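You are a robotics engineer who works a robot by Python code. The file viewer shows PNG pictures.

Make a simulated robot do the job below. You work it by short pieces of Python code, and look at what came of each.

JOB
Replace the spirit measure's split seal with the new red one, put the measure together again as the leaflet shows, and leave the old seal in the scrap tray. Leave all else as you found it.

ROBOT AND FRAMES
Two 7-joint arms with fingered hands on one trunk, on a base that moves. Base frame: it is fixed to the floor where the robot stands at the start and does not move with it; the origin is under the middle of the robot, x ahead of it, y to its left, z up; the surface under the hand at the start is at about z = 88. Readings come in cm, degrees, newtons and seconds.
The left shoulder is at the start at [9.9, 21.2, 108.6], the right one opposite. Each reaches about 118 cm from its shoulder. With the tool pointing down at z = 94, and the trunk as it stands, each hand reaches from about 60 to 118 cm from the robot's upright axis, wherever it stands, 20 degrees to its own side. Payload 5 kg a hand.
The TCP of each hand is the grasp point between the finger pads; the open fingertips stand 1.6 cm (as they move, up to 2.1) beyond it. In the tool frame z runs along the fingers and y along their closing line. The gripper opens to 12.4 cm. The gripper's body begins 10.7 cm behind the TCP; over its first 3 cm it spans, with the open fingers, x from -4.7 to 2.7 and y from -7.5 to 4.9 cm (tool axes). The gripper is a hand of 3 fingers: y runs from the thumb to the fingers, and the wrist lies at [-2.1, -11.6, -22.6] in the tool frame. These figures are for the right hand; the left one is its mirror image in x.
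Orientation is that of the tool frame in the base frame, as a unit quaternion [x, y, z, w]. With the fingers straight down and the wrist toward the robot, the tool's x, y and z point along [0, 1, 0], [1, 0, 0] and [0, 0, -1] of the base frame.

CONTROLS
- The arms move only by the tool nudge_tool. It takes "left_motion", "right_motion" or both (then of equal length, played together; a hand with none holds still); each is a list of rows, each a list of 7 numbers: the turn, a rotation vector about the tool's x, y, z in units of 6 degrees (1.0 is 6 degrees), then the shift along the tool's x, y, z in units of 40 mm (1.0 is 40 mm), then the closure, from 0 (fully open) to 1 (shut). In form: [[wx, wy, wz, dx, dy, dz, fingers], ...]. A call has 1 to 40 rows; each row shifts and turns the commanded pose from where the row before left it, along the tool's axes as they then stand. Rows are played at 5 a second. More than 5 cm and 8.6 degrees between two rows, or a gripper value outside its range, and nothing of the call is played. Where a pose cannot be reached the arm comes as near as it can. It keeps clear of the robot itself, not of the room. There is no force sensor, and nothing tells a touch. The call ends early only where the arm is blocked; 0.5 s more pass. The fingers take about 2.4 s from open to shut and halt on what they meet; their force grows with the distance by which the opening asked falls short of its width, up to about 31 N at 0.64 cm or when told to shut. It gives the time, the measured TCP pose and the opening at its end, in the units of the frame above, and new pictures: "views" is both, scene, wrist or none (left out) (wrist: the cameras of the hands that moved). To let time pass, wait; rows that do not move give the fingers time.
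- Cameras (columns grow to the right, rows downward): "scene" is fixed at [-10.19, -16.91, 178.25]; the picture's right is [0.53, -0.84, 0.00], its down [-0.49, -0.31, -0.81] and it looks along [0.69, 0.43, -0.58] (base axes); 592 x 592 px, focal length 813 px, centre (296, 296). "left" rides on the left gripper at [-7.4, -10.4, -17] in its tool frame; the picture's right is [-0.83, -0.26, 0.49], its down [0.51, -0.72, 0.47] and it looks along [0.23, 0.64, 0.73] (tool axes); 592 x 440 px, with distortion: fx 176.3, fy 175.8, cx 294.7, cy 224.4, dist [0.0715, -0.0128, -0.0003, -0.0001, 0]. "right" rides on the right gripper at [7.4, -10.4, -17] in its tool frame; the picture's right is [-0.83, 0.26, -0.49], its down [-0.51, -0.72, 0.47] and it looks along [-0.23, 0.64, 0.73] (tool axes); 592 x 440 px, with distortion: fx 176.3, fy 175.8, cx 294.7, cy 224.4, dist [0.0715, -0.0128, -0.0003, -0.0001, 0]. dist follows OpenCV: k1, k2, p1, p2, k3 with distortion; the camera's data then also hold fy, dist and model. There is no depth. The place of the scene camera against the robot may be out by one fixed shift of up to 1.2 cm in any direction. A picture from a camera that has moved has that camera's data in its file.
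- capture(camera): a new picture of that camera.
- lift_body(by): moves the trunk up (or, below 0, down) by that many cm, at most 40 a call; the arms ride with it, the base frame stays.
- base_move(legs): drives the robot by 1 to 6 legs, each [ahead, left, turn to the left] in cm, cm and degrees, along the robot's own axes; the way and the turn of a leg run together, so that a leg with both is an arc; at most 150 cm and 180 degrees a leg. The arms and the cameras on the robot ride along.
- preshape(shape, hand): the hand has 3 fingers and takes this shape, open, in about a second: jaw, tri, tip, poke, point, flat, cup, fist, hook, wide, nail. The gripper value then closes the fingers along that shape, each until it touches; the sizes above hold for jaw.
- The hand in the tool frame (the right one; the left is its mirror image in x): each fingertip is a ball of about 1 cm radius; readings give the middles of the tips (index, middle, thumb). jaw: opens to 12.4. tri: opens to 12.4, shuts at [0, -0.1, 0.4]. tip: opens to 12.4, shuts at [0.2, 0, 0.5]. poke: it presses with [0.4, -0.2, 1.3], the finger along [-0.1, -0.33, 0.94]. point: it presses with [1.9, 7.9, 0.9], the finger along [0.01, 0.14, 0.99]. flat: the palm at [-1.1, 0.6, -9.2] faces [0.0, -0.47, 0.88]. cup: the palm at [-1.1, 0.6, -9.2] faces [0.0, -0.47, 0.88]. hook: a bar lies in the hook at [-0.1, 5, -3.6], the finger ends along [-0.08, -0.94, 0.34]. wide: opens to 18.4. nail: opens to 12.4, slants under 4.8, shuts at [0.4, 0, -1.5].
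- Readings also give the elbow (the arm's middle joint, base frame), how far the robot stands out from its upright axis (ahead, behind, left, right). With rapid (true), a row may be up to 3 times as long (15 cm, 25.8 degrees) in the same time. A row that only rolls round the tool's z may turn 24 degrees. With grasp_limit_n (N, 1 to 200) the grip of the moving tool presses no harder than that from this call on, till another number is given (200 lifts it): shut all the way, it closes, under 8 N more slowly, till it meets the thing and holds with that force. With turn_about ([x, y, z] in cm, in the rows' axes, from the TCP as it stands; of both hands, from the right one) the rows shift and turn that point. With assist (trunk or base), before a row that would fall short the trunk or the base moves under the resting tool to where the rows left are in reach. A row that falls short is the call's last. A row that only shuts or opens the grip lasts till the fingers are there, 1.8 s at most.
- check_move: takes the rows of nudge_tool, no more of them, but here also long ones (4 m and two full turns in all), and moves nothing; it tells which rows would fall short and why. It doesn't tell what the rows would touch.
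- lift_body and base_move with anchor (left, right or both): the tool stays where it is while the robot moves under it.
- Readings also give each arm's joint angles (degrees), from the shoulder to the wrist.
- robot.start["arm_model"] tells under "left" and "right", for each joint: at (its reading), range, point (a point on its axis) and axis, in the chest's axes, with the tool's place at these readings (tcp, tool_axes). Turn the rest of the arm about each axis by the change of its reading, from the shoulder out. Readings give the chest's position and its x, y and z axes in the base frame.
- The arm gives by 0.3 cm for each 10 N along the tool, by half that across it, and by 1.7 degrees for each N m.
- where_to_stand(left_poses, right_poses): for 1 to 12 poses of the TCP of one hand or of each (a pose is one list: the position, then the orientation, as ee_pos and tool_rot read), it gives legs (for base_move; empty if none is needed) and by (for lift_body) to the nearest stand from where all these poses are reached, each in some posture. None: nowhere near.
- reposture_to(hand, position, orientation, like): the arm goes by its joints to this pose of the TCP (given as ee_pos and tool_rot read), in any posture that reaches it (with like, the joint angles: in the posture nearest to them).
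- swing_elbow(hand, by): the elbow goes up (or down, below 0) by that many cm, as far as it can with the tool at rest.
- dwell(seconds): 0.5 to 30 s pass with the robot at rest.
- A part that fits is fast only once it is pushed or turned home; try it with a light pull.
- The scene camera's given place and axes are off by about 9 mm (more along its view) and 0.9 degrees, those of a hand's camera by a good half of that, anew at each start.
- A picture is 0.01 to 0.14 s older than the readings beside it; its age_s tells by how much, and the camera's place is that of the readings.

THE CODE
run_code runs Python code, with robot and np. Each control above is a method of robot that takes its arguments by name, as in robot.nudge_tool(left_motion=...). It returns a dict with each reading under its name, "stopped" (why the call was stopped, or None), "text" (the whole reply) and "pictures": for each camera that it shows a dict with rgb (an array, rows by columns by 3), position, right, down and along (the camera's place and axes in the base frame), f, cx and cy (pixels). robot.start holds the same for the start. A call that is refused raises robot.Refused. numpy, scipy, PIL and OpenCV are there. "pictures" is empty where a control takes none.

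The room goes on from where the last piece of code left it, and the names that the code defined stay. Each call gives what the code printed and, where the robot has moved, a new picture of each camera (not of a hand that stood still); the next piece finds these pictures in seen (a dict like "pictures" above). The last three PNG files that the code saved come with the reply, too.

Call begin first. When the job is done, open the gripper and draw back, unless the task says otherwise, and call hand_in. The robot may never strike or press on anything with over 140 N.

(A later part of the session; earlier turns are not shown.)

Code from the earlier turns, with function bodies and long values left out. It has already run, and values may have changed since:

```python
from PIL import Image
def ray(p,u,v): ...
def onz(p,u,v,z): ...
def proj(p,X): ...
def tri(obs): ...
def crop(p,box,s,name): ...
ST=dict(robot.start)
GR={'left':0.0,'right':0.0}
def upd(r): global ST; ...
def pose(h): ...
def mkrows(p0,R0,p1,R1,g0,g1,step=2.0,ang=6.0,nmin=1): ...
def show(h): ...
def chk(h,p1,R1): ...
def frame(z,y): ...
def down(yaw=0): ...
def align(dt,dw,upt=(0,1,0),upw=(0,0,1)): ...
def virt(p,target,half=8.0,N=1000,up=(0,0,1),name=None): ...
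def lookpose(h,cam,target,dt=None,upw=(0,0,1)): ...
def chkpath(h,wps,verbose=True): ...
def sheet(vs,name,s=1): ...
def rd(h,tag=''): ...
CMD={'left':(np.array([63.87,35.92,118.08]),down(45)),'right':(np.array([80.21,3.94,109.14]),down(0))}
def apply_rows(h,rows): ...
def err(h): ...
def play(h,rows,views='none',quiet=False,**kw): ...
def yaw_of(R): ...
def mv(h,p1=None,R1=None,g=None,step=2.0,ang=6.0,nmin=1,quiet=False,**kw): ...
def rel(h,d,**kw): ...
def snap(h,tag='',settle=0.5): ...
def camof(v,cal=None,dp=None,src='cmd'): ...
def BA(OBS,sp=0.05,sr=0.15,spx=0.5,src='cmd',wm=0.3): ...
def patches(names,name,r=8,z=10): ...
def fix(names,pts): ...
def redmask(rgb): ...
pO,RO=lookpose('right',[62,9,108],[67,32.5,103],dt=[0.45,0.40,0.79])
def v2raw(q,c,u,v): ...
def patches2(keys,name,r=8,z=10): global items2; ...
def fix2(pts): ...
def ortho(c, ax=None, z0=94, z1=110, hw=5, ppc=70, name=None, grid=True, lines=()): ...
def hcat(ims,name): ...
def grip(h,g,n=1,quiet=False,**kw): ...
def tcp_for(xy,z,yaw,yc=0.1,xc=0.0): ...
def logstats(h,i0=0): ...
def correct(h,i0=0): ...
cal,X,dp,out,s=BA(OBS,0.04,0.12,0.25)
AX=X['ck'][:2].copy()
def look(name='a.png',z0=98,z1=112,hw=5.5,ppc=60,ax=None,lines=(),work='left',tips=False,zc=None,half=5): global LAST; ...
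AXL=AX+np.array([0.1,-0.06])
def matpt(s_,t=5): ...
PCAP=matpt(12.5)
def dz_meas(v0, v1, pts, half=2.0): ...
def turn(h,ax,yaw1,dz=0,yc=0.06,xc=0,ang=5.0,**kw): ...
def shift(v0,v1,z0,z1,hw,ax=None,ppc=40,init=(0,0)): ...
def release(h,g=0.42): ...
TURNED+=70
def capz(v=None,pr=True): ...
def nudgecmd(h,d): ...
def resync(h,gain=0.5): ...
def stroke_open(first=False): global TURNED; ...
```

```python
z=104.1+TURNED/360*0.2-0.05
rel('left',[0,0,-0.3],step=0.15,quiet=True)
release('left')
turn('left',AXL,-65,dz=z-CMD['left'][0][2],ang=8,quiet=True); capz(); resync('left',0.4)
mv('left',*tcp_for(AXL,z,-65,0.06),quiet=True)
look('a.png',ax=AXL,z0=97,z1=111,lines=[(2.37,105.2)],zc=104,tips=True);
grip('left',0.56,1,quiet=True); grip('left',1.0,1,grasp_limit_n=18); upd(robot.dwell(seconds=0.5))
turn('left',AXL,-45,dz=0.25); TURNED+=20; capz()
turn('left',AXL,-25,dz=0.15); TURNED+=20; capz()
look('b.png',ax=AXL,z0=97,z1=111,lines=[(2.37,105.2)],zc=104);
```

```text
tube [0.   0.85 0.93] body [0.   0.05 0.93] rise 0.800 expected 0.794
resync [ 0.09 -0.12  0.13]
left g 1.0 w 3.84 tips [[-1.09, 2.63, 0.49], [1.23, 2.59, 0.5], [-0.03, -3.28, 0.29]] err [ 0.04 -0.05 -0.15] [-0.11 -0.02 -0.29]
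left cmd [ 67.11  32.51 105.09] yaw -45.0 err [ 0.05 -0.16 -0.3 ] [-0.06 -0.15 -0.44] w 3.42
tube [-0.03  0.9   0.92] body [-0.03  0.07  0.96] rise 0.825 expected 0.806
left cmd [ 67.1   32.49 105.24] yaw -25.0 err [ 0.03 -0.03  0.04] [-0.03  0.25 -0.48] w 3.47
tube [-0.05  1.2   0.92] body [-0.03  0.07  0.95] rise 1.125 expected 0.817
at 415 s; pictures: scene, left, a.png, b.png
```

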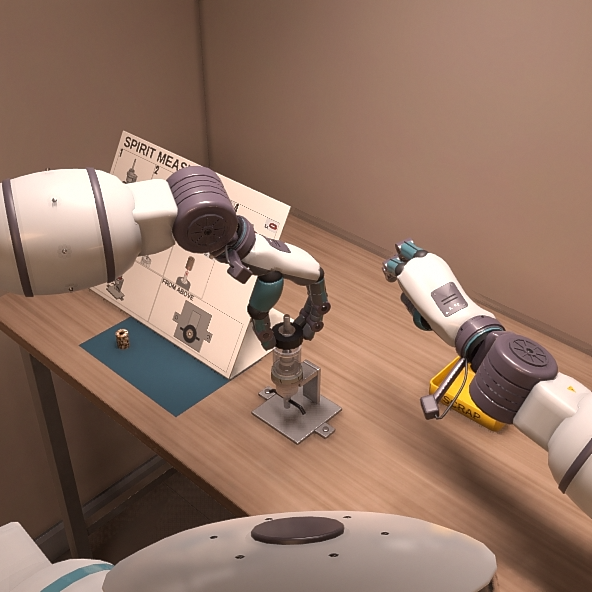

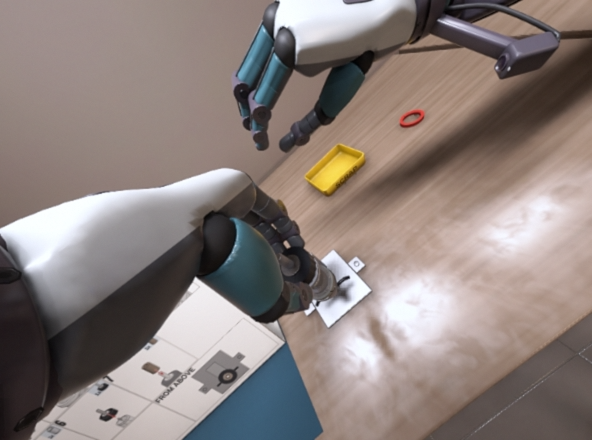

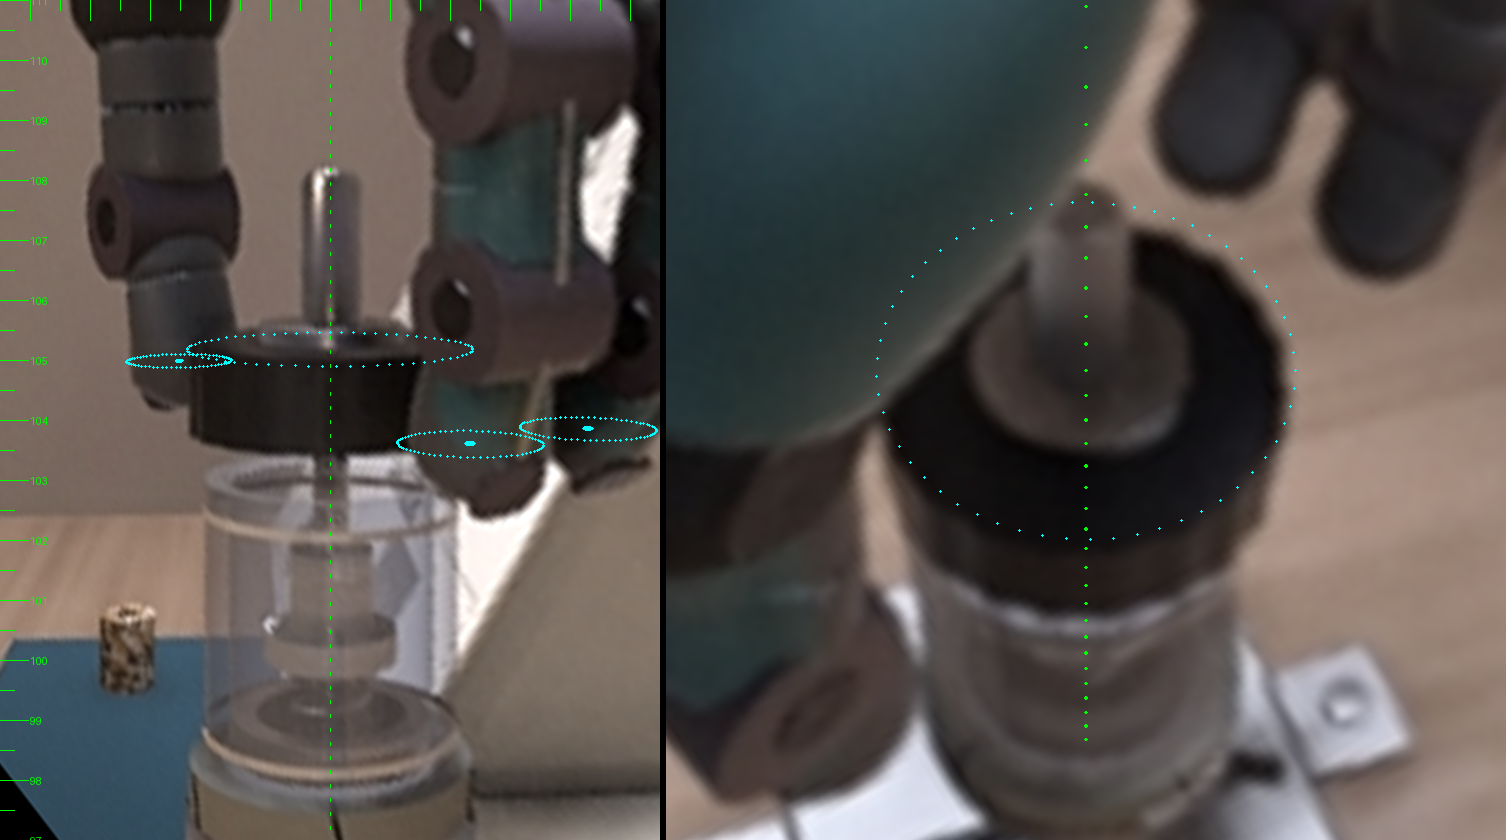

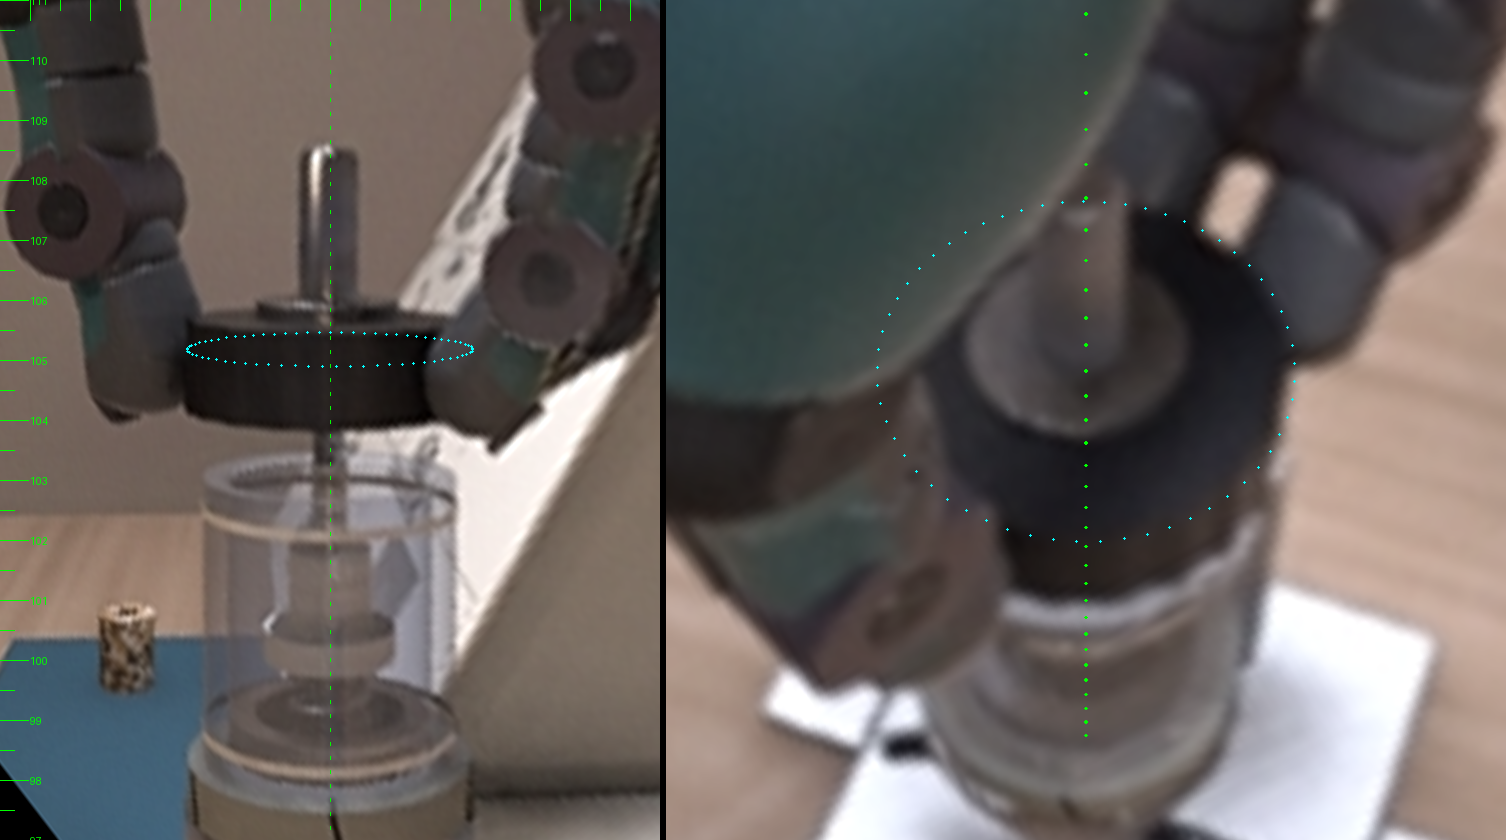

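```python
REF_capfree=dict(LAST)
rel('left',[0,0,0.7],step=0.2)
look('a.png',ax=AXL,z0=99,z1=113,zc=104); REF_capfree2=dict(LAST)
rel('left',[0,0,3.0],step=0.5)
look('b.png',ax=AXL,z0=99,z1=113,zc=105); REF_capup=dict(LAST)
```

```text
left cmd [ 67.1   32.49 105.94] yaw -25.0 err [-0.03 -0.09  0.03] [-0.18  0.29 -0.58] w 3.57
left cmd [ 67.1   32.49 108.94] yaw -25.0 err [-0.06 -0.06  0.22] [-0.18  0.29 -0.58] w 3.57
at 419 s; pictures: scene, left, a.png, b.png
```

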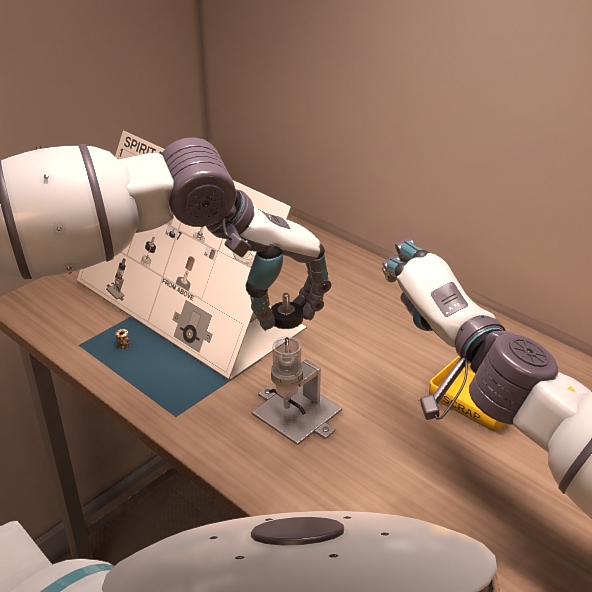

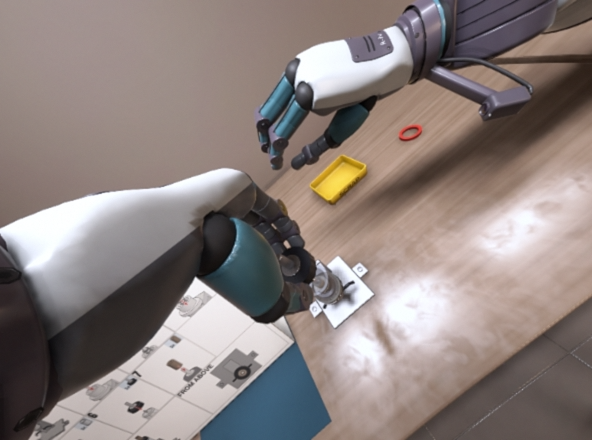

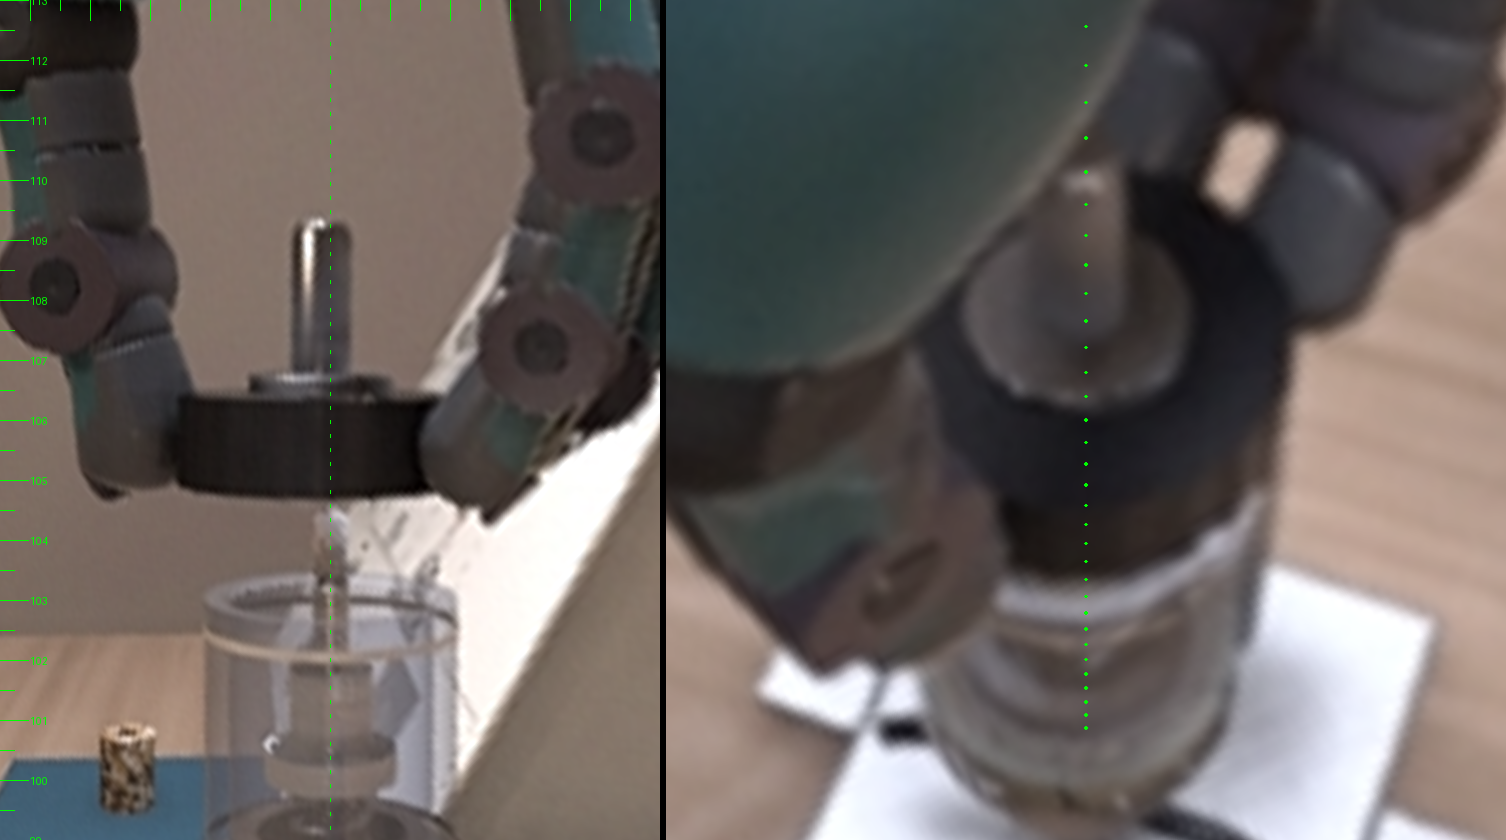

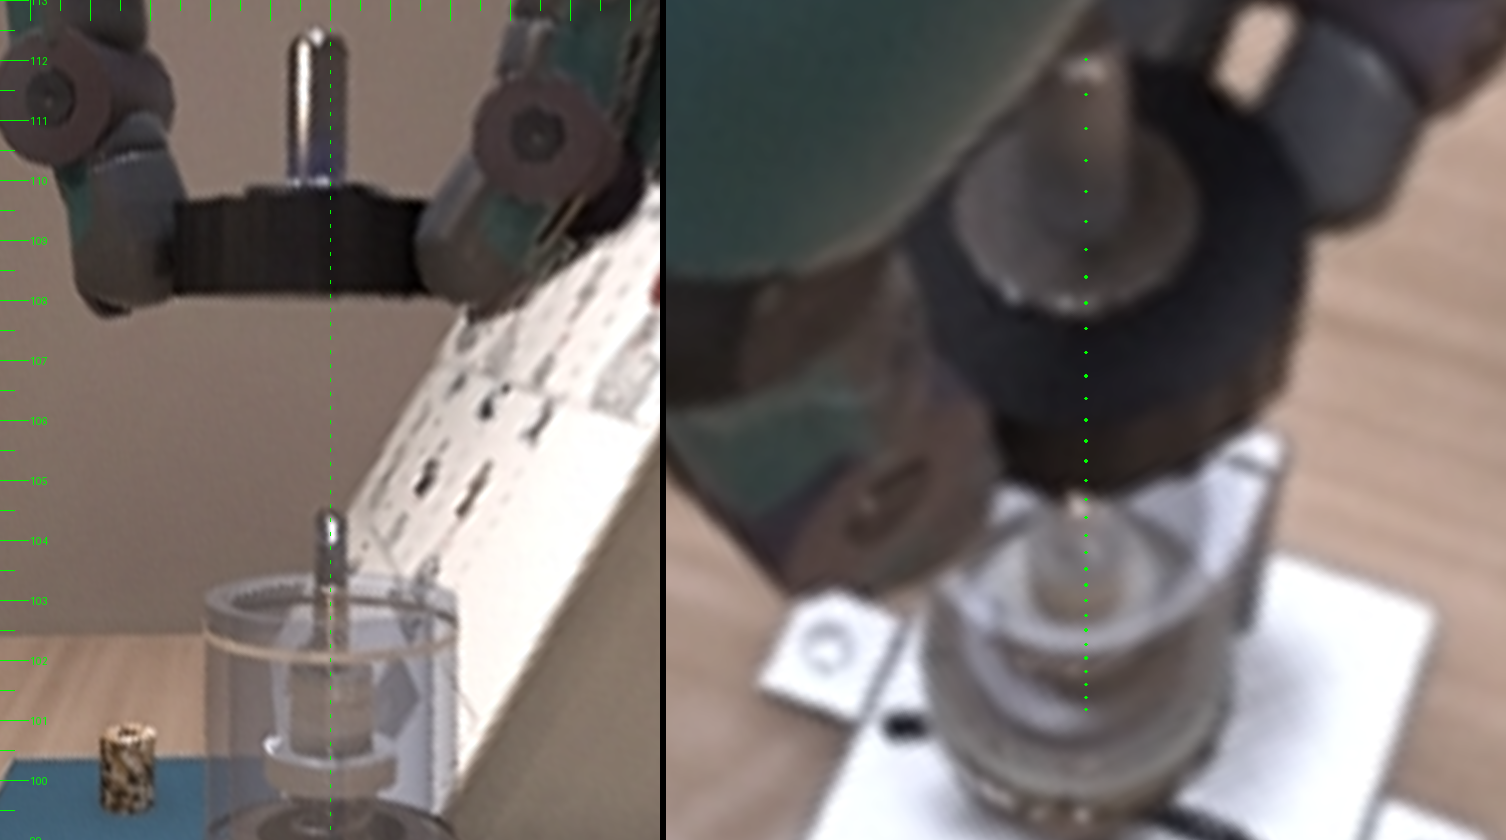

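```python
rel('left',[0,0,2.0],step=1)
mv('left',*tcp_for(PCAP,108,-25,0.06),step=2)
mv('left',*tcp_for(PCAP,90.5,-25,0.06),step=1.5)
v0=snap('left');ims=[]
for z in(89.8,89.5,89.3):
    mv('left',*tcp_for(PCAP,z,-25,0.06),step=0.3)
    v=snap('right'); ims.append(ortho(camof(v),PCAP,86,94,4.5,55,lines=[(2.37,88.0)]))
    v1=snap('left',settle=0); print(dz_meas(v0,v1,[X['mFL'],X['mFR'],X['sL']]),ST['left_fingertips'])
hcat(ims,'a.png')
```

```text
left cmd [ 67.1   32.49 110.94] yaw -25.0 err [-0.08 -0.02  0.14] [-0.18  0.29 -0.58] w 3.58
left cmd [ 65.54  58.88 108.  ] yaw -25.0 err [0.04 0.06 0.09] [-0.12  0.19 -0.  ] w 3.47
left cmd [65.54 58.88 90.5 ] yaw -25.0 err [-0.16 -0.11 -0.13] [-0.12  0.19 -0.  ] w 3.47
left cmd [65.54 58.88 89.8 ] yaw -25.0 err [-0.14 -0.07  0.06] [-0.06  0.1  -0.  ] w 3.47
[ 0.03  0.02 -0.08  0.06 -0.09  0.07] [[-1.21, 2.52, 0.48], [1.23, 2.49, 0.48], [0.04, -3.28, 0.39]]
left cmd [65.54 58.88 89.5 ] yaw -25.0 err [-0.08 -0.16  0.1 ] [-0.03  0.25 -0.  ] w 3.49
[-0.1   0.15  0.03  0.2  -0.    0.24] [[-1.16, 2.5, 0.45], [1.14, 2.49, 0.56], [0.13, -3.36, 0.36]]
left cmd [65.54 58.88 89.3 ] yaw -25.0 err [-0.1  -0.13  0.26] [-0.06  0.1  -0.07] w 3.56
[-0.09  0.27  0.01  0.24 -0.04  0.35] [[-1.2, 2.44, 0.49], [1.3, 2.54, 0.49], [-0.02, -3.21, 0.35]]
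at 430 s; pictures: scene, left, a.png
```

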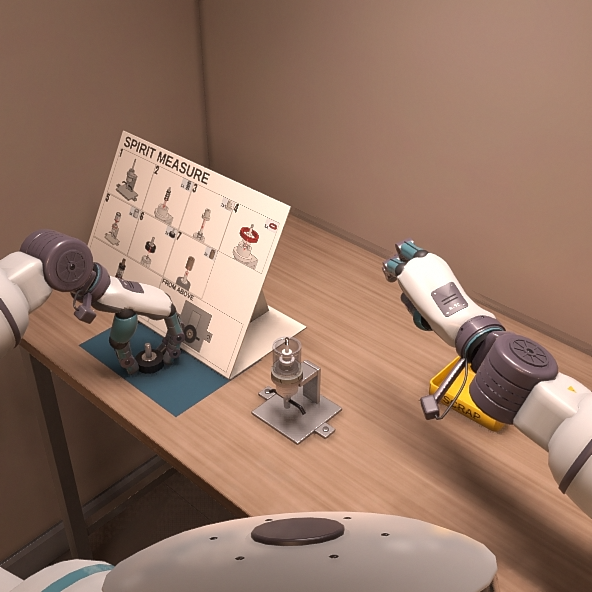

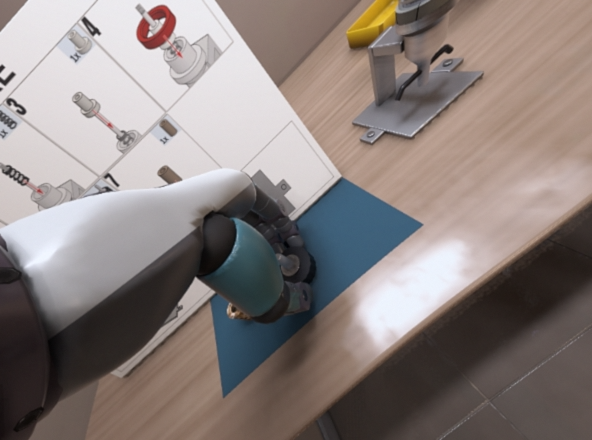

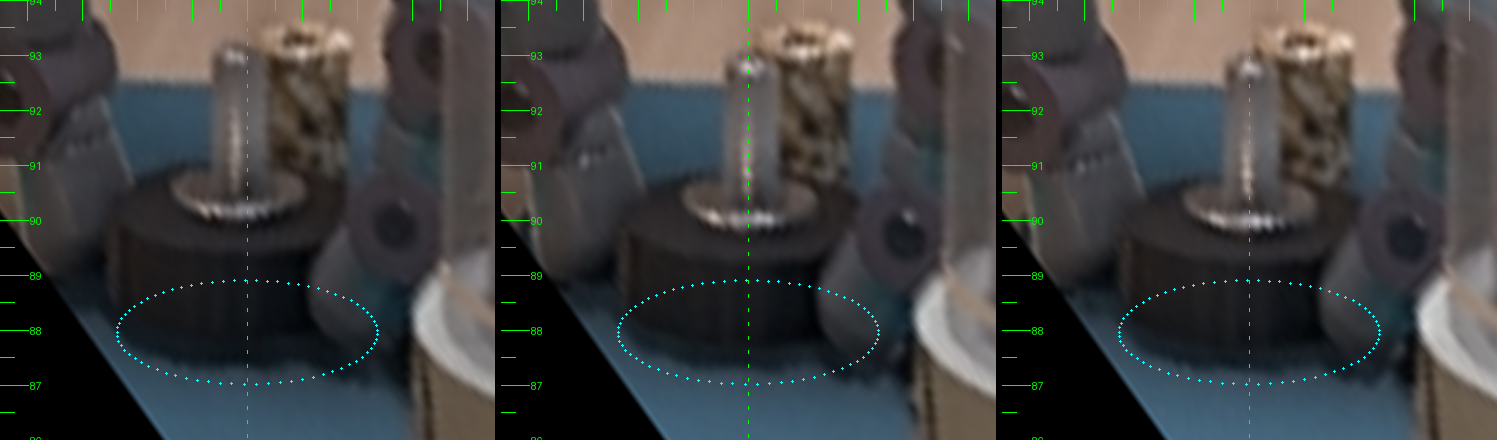

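```python
mv('left',*tcp_for(PCAP,92,-25,0.06),step=0.6)
mv('left',*tcp_for(PCAP,108,-25,0.06),step=1.5)
pL,RL=lookpose('left',[45,42,106],[67,32.5,101],dt=[-0.42,0.40,0.81])
print(pL,RL.apply([0,0,1]),RL.apply([0,1,0]),'wrist',pL+RL.apply([2.1,-11.6,-22.6]))
chkpath('left',[(pL+[0,3,3],RL),(pL,RL)])
```

```text
left cmd [65.54 58.88 92.  ] yaw -25.0 err [ 0.05 -0.25  0.16] [-0.12  0.19 -0.07] w 3.55
left cmd [ 65.54  58.88 108.  ] yaw -25.0 err [-0.05 -0.07  0.09] [-0.12  0.19 -0.07] w 3.55
[ 64.98  49.05 107.69] [ 0.85  0.14 -0.51] [ 0.53 -0.23  0.81] wrist [ 39.69  50.67 110.44]
every row is in reach
left fingertips at the last pose, as now bent (base frame): [[66.8, 47.3, 109.2], [66.8, 49.7, 109.7], [63.5, 49.8, 104.8]]
at 434 s; pictures: scene, left
```

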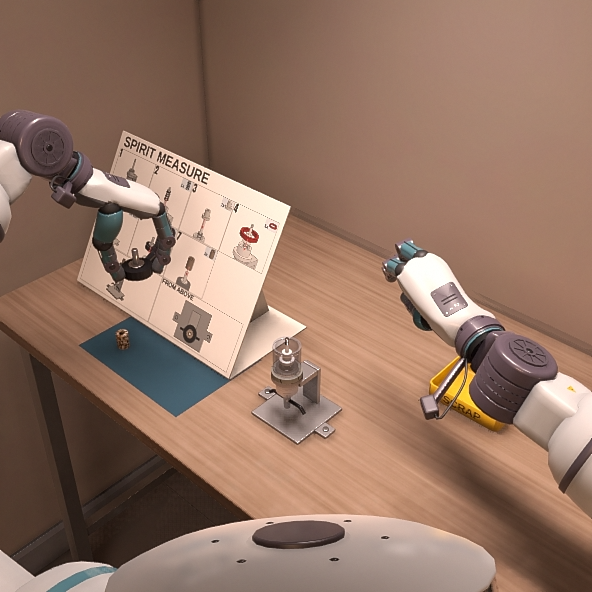

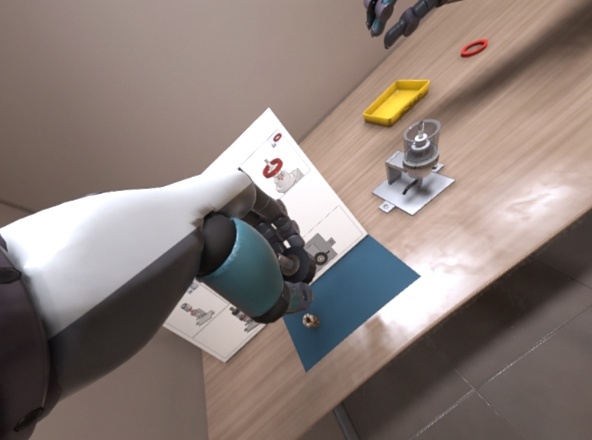

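```python
mv('left',pL+[0,3,3],RL,ang=4); mv('left',pL,RL); show('left')
v=snap('left'); a=ortho(camof(v),AXL,93,108,5.5,60)
def inhand(v,h,name=None,N=500,half=4.5,zt=0.3):
    c=camof(v);p,R=v['cmd'][h]
    return Image.fromarray(virt(c,p+R.apply([0,0,zt]),half,N,up=R.apply([0,0,-1]))['rgb'])
hcat([a,inhand(REF_capup['left'],'left'),inhand(v,'left')],'a.png')
mv('right',pO+[0,-2,6],RO)
mv('right',[74,16,118],down(65))
upd(robot.preshape(shape='tri',hand='right')); GR['right']=0
grip('right',0.45,2); show('right')
```

```text
left cmd [ 64.98  52.05 110.69] yaw -23.4 err [-0.19 -0.13 -0.15] [ 0.12  0.22 -0.39] w 3.45
left cmd [ 64.98  49.05 107.69] yaw -23.4 err [ 0.05 -0.19 -0.1 ] [ 0.12  0.22 -0.39] w 3.45
left pos [ 65.03  48.86 107.59] z [ 0.84  0.13 -0.52] y [ 0.53 -0.23  0.81] w 3.45 J [32.0, 49.0, 37.9, 135.0, 47.0, -47.2, 2.2] el [10.47, 58.94, 78.05] stop None
right cmd [ 79.66  18.66 116.01] yaw 78.0 err [-0.03  0.25  0.14] [-0.03  0.11 -0.02] w 1.87
right cmd [ 74.  16. 118.] yaw 65.0 err [ 0.03  0.06 -0.11] [ 0.11 -0.02 -0.18] w 1.88
right g 0.45 w 6.74 tips [[1.12, 4.36, 0.53], [-1.4, 4.48, 0.47], [0.01, -4.45, 0.43]] err [ 0.03  0.03 -0.1 ] [-0.02 -0.11 -0.18]
right pos [ 74.03  16.03 117.9 ] z [ 0. -0. -1.] y [0.42 0.91 0.  ] w 6.74 J [155.2, 19.1, -90.9, 82.9, 115.2, -64.4, 1.6] el [50.61, -33.59, 129.79] stop None
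at 446 s; pictures: scene, right, left, a.png
```

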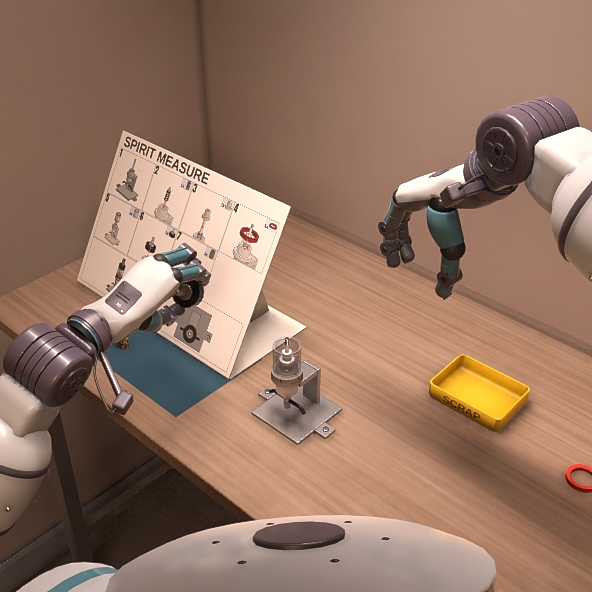

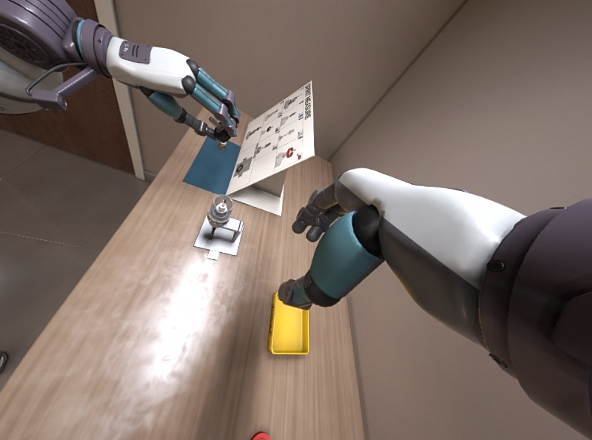

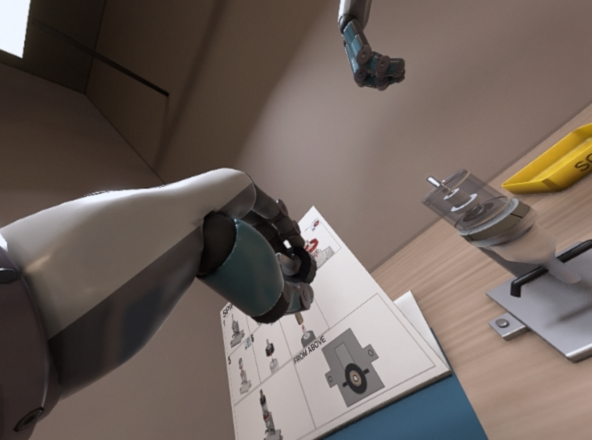

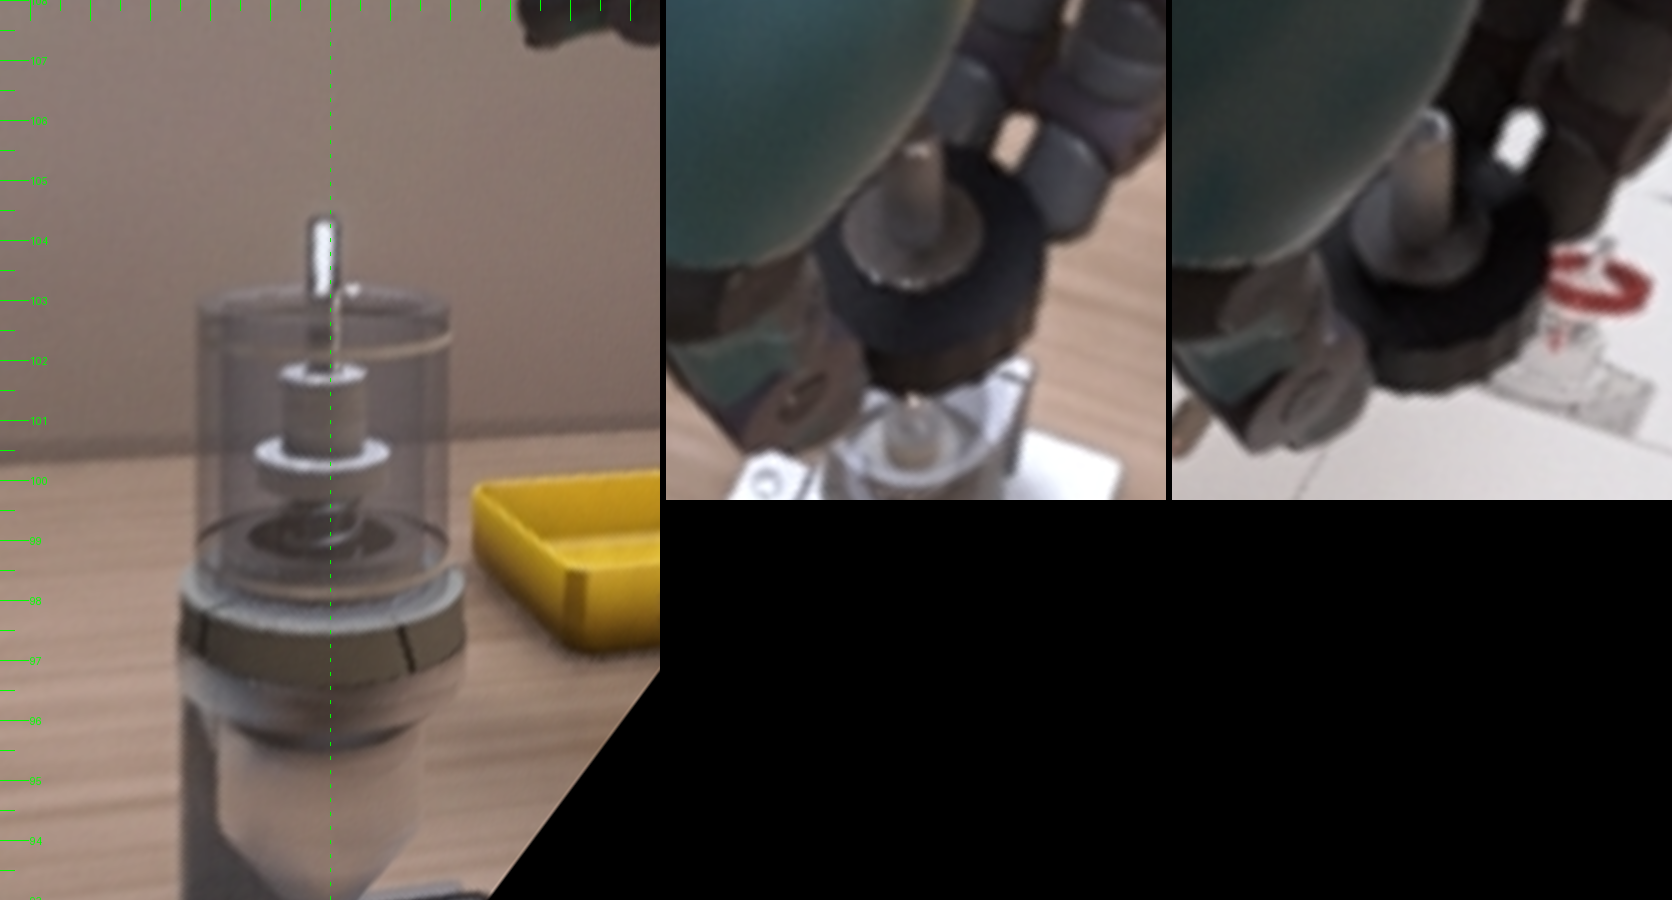

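```python
AXR=AX.copy()
mv('right',*tcp_for(AXR,114,65,0.0))
mv('right',*tcp_for(AXR,108,65,0.0),step=1.5)
mv('right',*tcp_for(AXR,102.2,65,0.0),step=0.8); show('right')
AXO=AXL+0.13*np.array([0.42,0.91])   # axis as the left observer sees it
look('a.png',ax=AXR,z0=95,z1=109,lines=[(2.1,103.0),(2.35,98.35)],work='right',tips=True,zc=101.5);
```

```text
right cmd [ 67.05  32.52 114.  ] yaw 65.0 err [-0.11 -0.08  0.2 ] [ 0.    0.   -0.18] w 6.77
right cmd [ 67.05  32.52 108.  ] yaw 65.0 err [-0.12  0.1   0.06] [-0.02 -0.11 -0.18] w 6.77
right cmd [ 67.05  32.52 102.2 ] yaw 65.0 err [-0.01  0.06  0.05] [-0.02 -0.11 -0.18] w 6.77
right pos [ 67.04  32.58 102.25] z [ 0. -0. -1.] y [0.42 0.91 0.  ] w 6.77 J [148.8, 5.3, -96.8, 89.2, 99.4, -51.0, 22.0] el [54.36, -21.83, 126.19] stop None
at 452 s; pictures: scene, right, a.png
```

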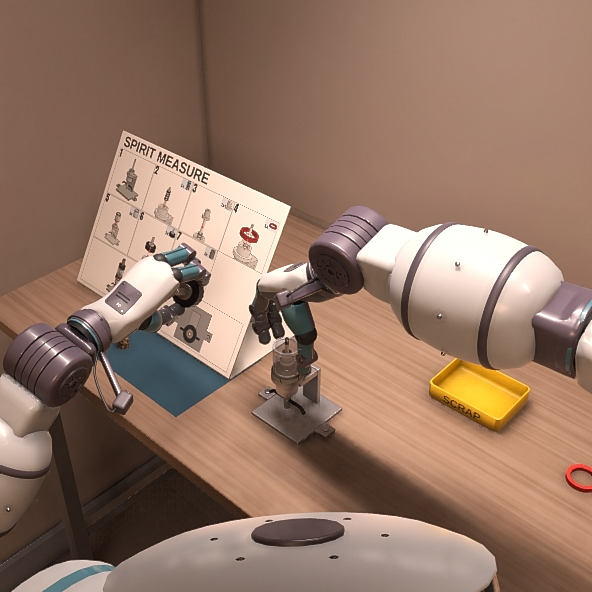

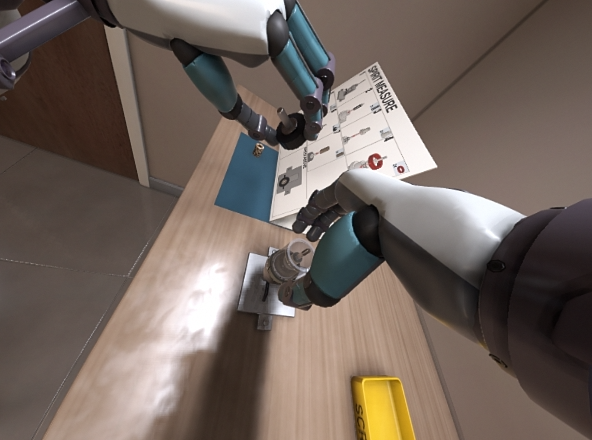

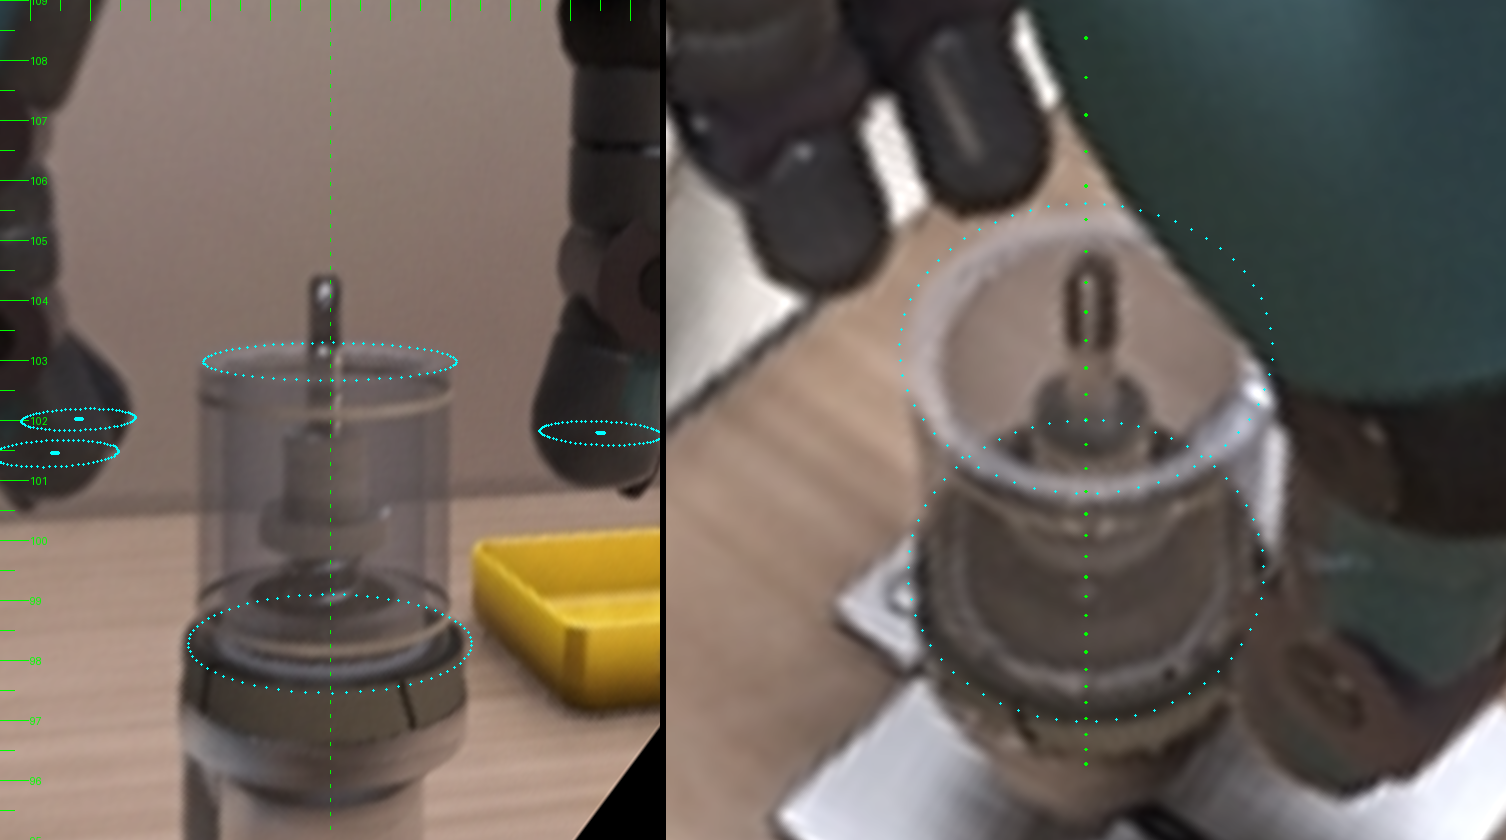

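```python
mv('right',*tcp_for(AXR,102.2,65,-0.15))
grip('right',0.6,1); grip('right',1.0,1,grasp_limit_n=10); upd(robot.dwell(seconds=0.5)); print(ST['right_fingertips'])
look('a.png',ax=AXR,z0=95,z1=109,work='right',zc=101.5); REF_glass0=dict(LAST)
rel('right',[0,0,0.3],step=0.15); rel('right',[0,0,0.3],step=0.15)
look('b.png',ax=AXR,z0=95,z1=109,work='right',zc=101.5); REF_glass1=dict(LAST)
```

```text
right cmd [ 67.11  32.66 102.2 ] yaw 65.0 err [ 0.02 -0.12 -0.08] [-0.02 -0.11 -0.18] w 6.77
right g 0.6 w 4.95 tips [[1.17, 3.39, 0.47], [-1.19, 3.42, 0.44], [0.03, -3.49, 0.27]] err [ 0.01 -0.14 -0.08] [-0.02 -0.11 -0.18]
right g 1.0 w 3.57 tips [[1.23, 2.54, 0.52], [-1.14, 2.57, 0.44], [0.03, -3.03, 0.29]] err [ 0.01 -0.15 -0.07] [-0.02 -0.11 -0.18]
[[1.28, 2.42, 0.49], [-1.14, 2.57, 0.44], [0.05, -2.89, 0.31]]
right cmd [ 67.11  32.66 102.5 ] yaw 65.0 err [-0.06  0.06  0.09] [-0.02 -0.11 -0.18] w 3.27
right cmd [ 67.11  32.66 102.8 ] yaw 65.0 err [-0.05  0.07 -0.01] [-0.02 -0.11 -0.18] w 3.27
at 458 s; pictures: scene, right, a.png, b.png
```

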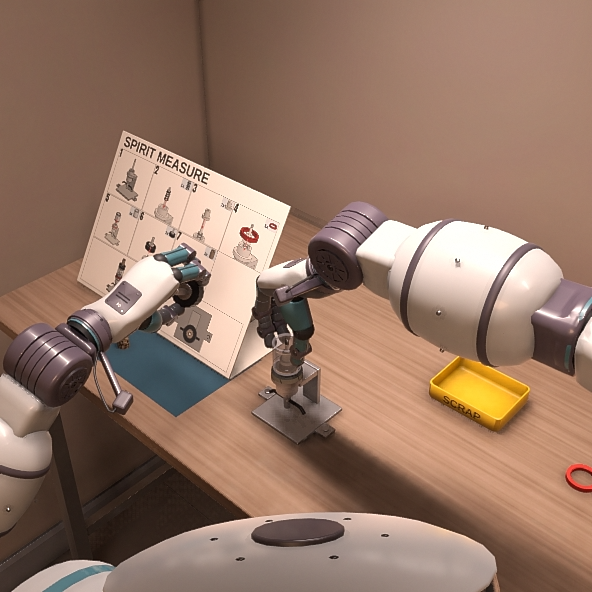

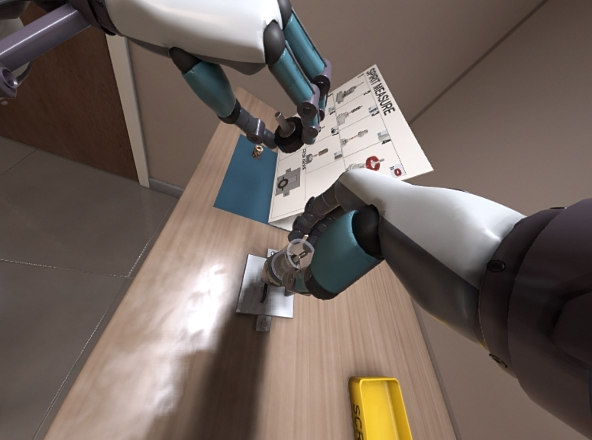

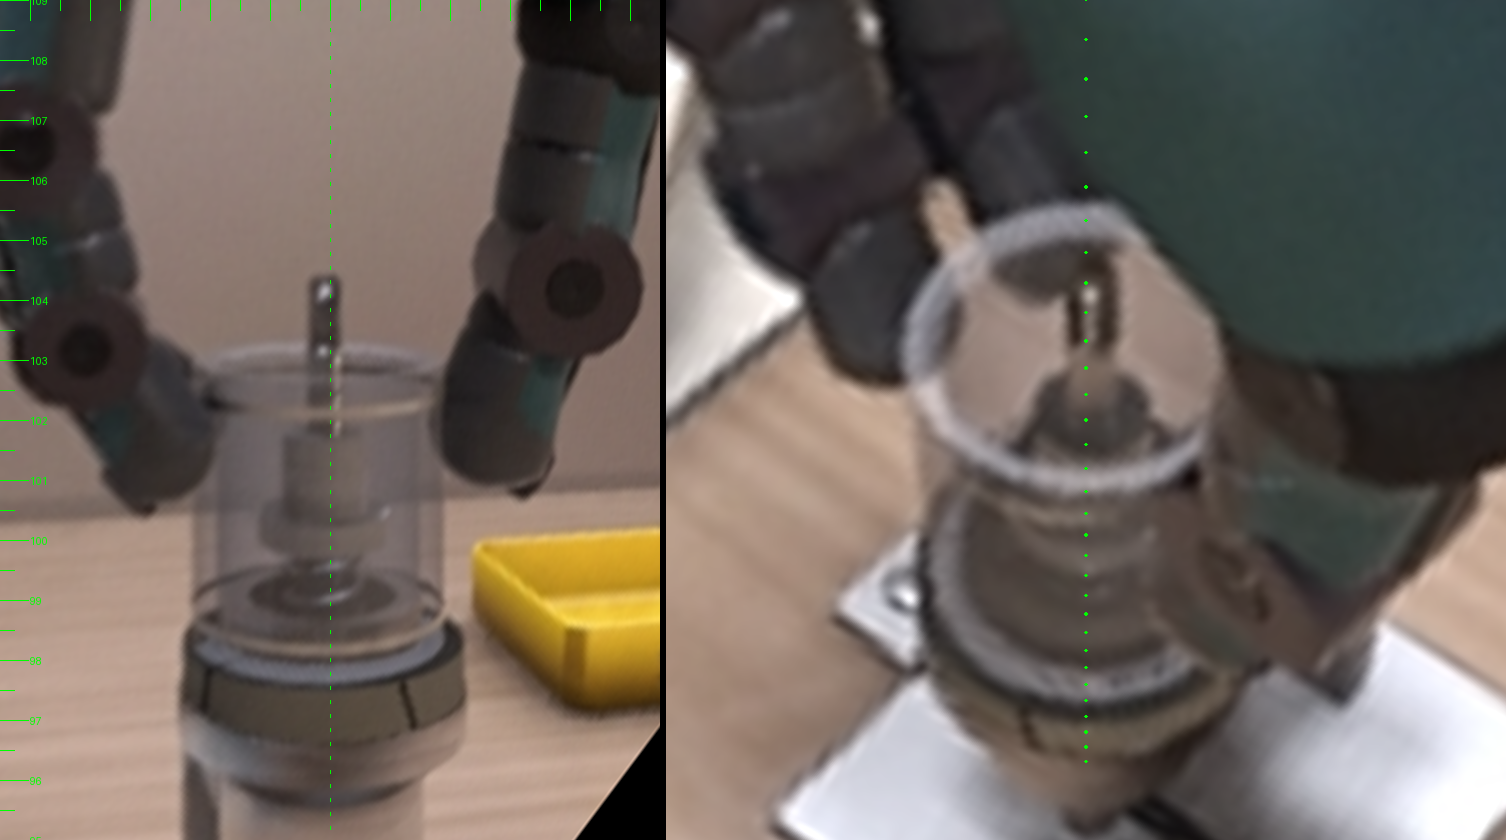

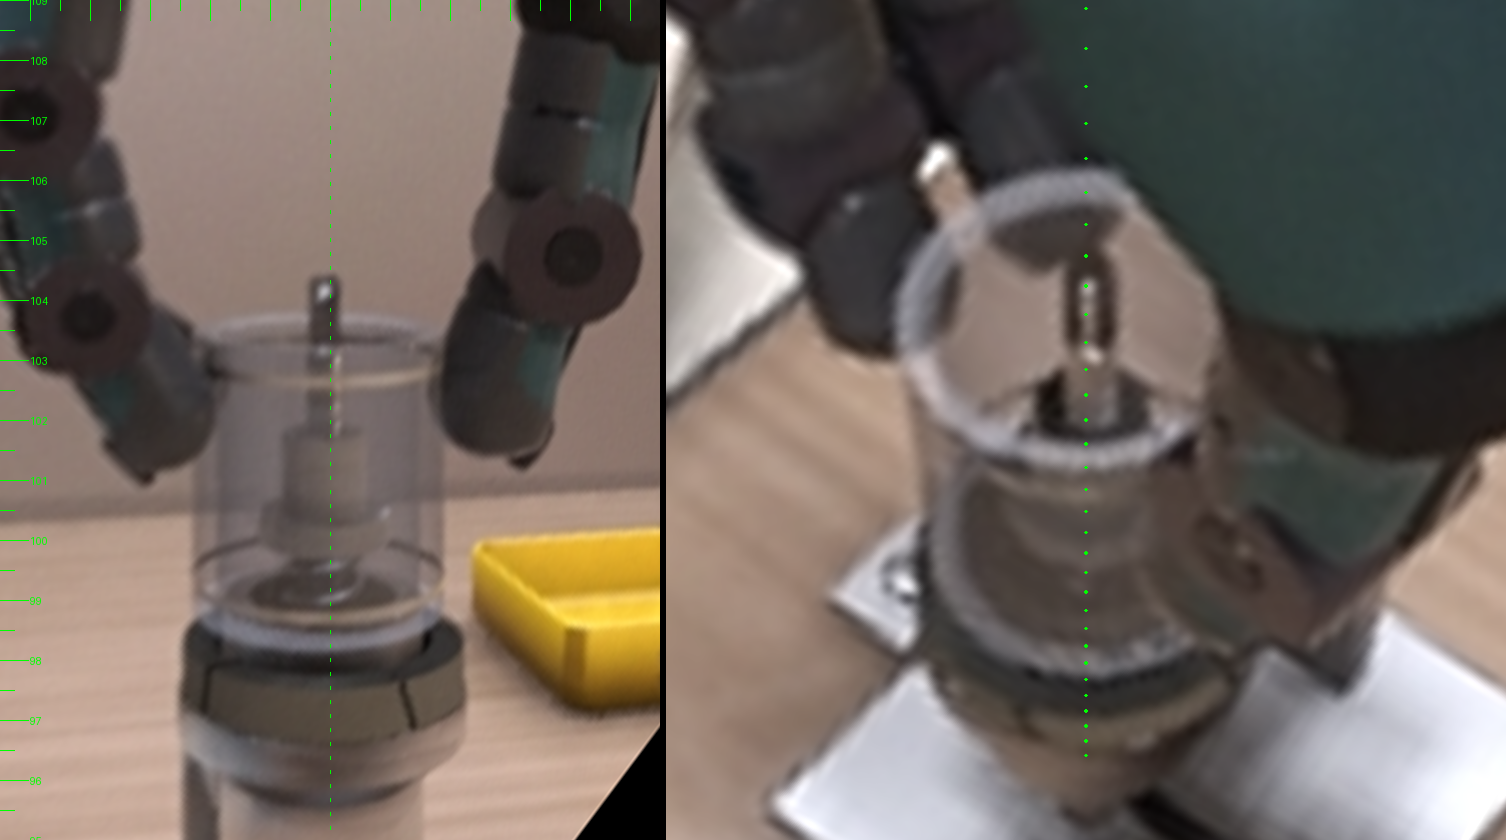

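```python
rel('right',[0,0,1.0],step=0.3)
look('a.png',ax=AXR,z0=95,z1=109,work='right',zc=101.5); REF_glass2=dict(LAST)
rel('right',[0,0,6.5],step=0.7)
look('b.png',ax=AXR,z0=95,z1=113,ppc=50,work='right',zc=104,half=7); REF_glass3=dict(LAST)
```

```text
right cmd [ 67.11  32.66 103.8 ] yaw 65.0 err [-0.12 -0.01 -0.11] [-0.02 -0.11 -0.18] w 3.27
right cmd [ 67.11  32.66 110.3 ] yaw 65.0 err [-0.13  0.04  0.09] [-0.02 -0.11 -0.18] w 3.43
at 463 s; pictures: scene, right, a.png, b.png
```

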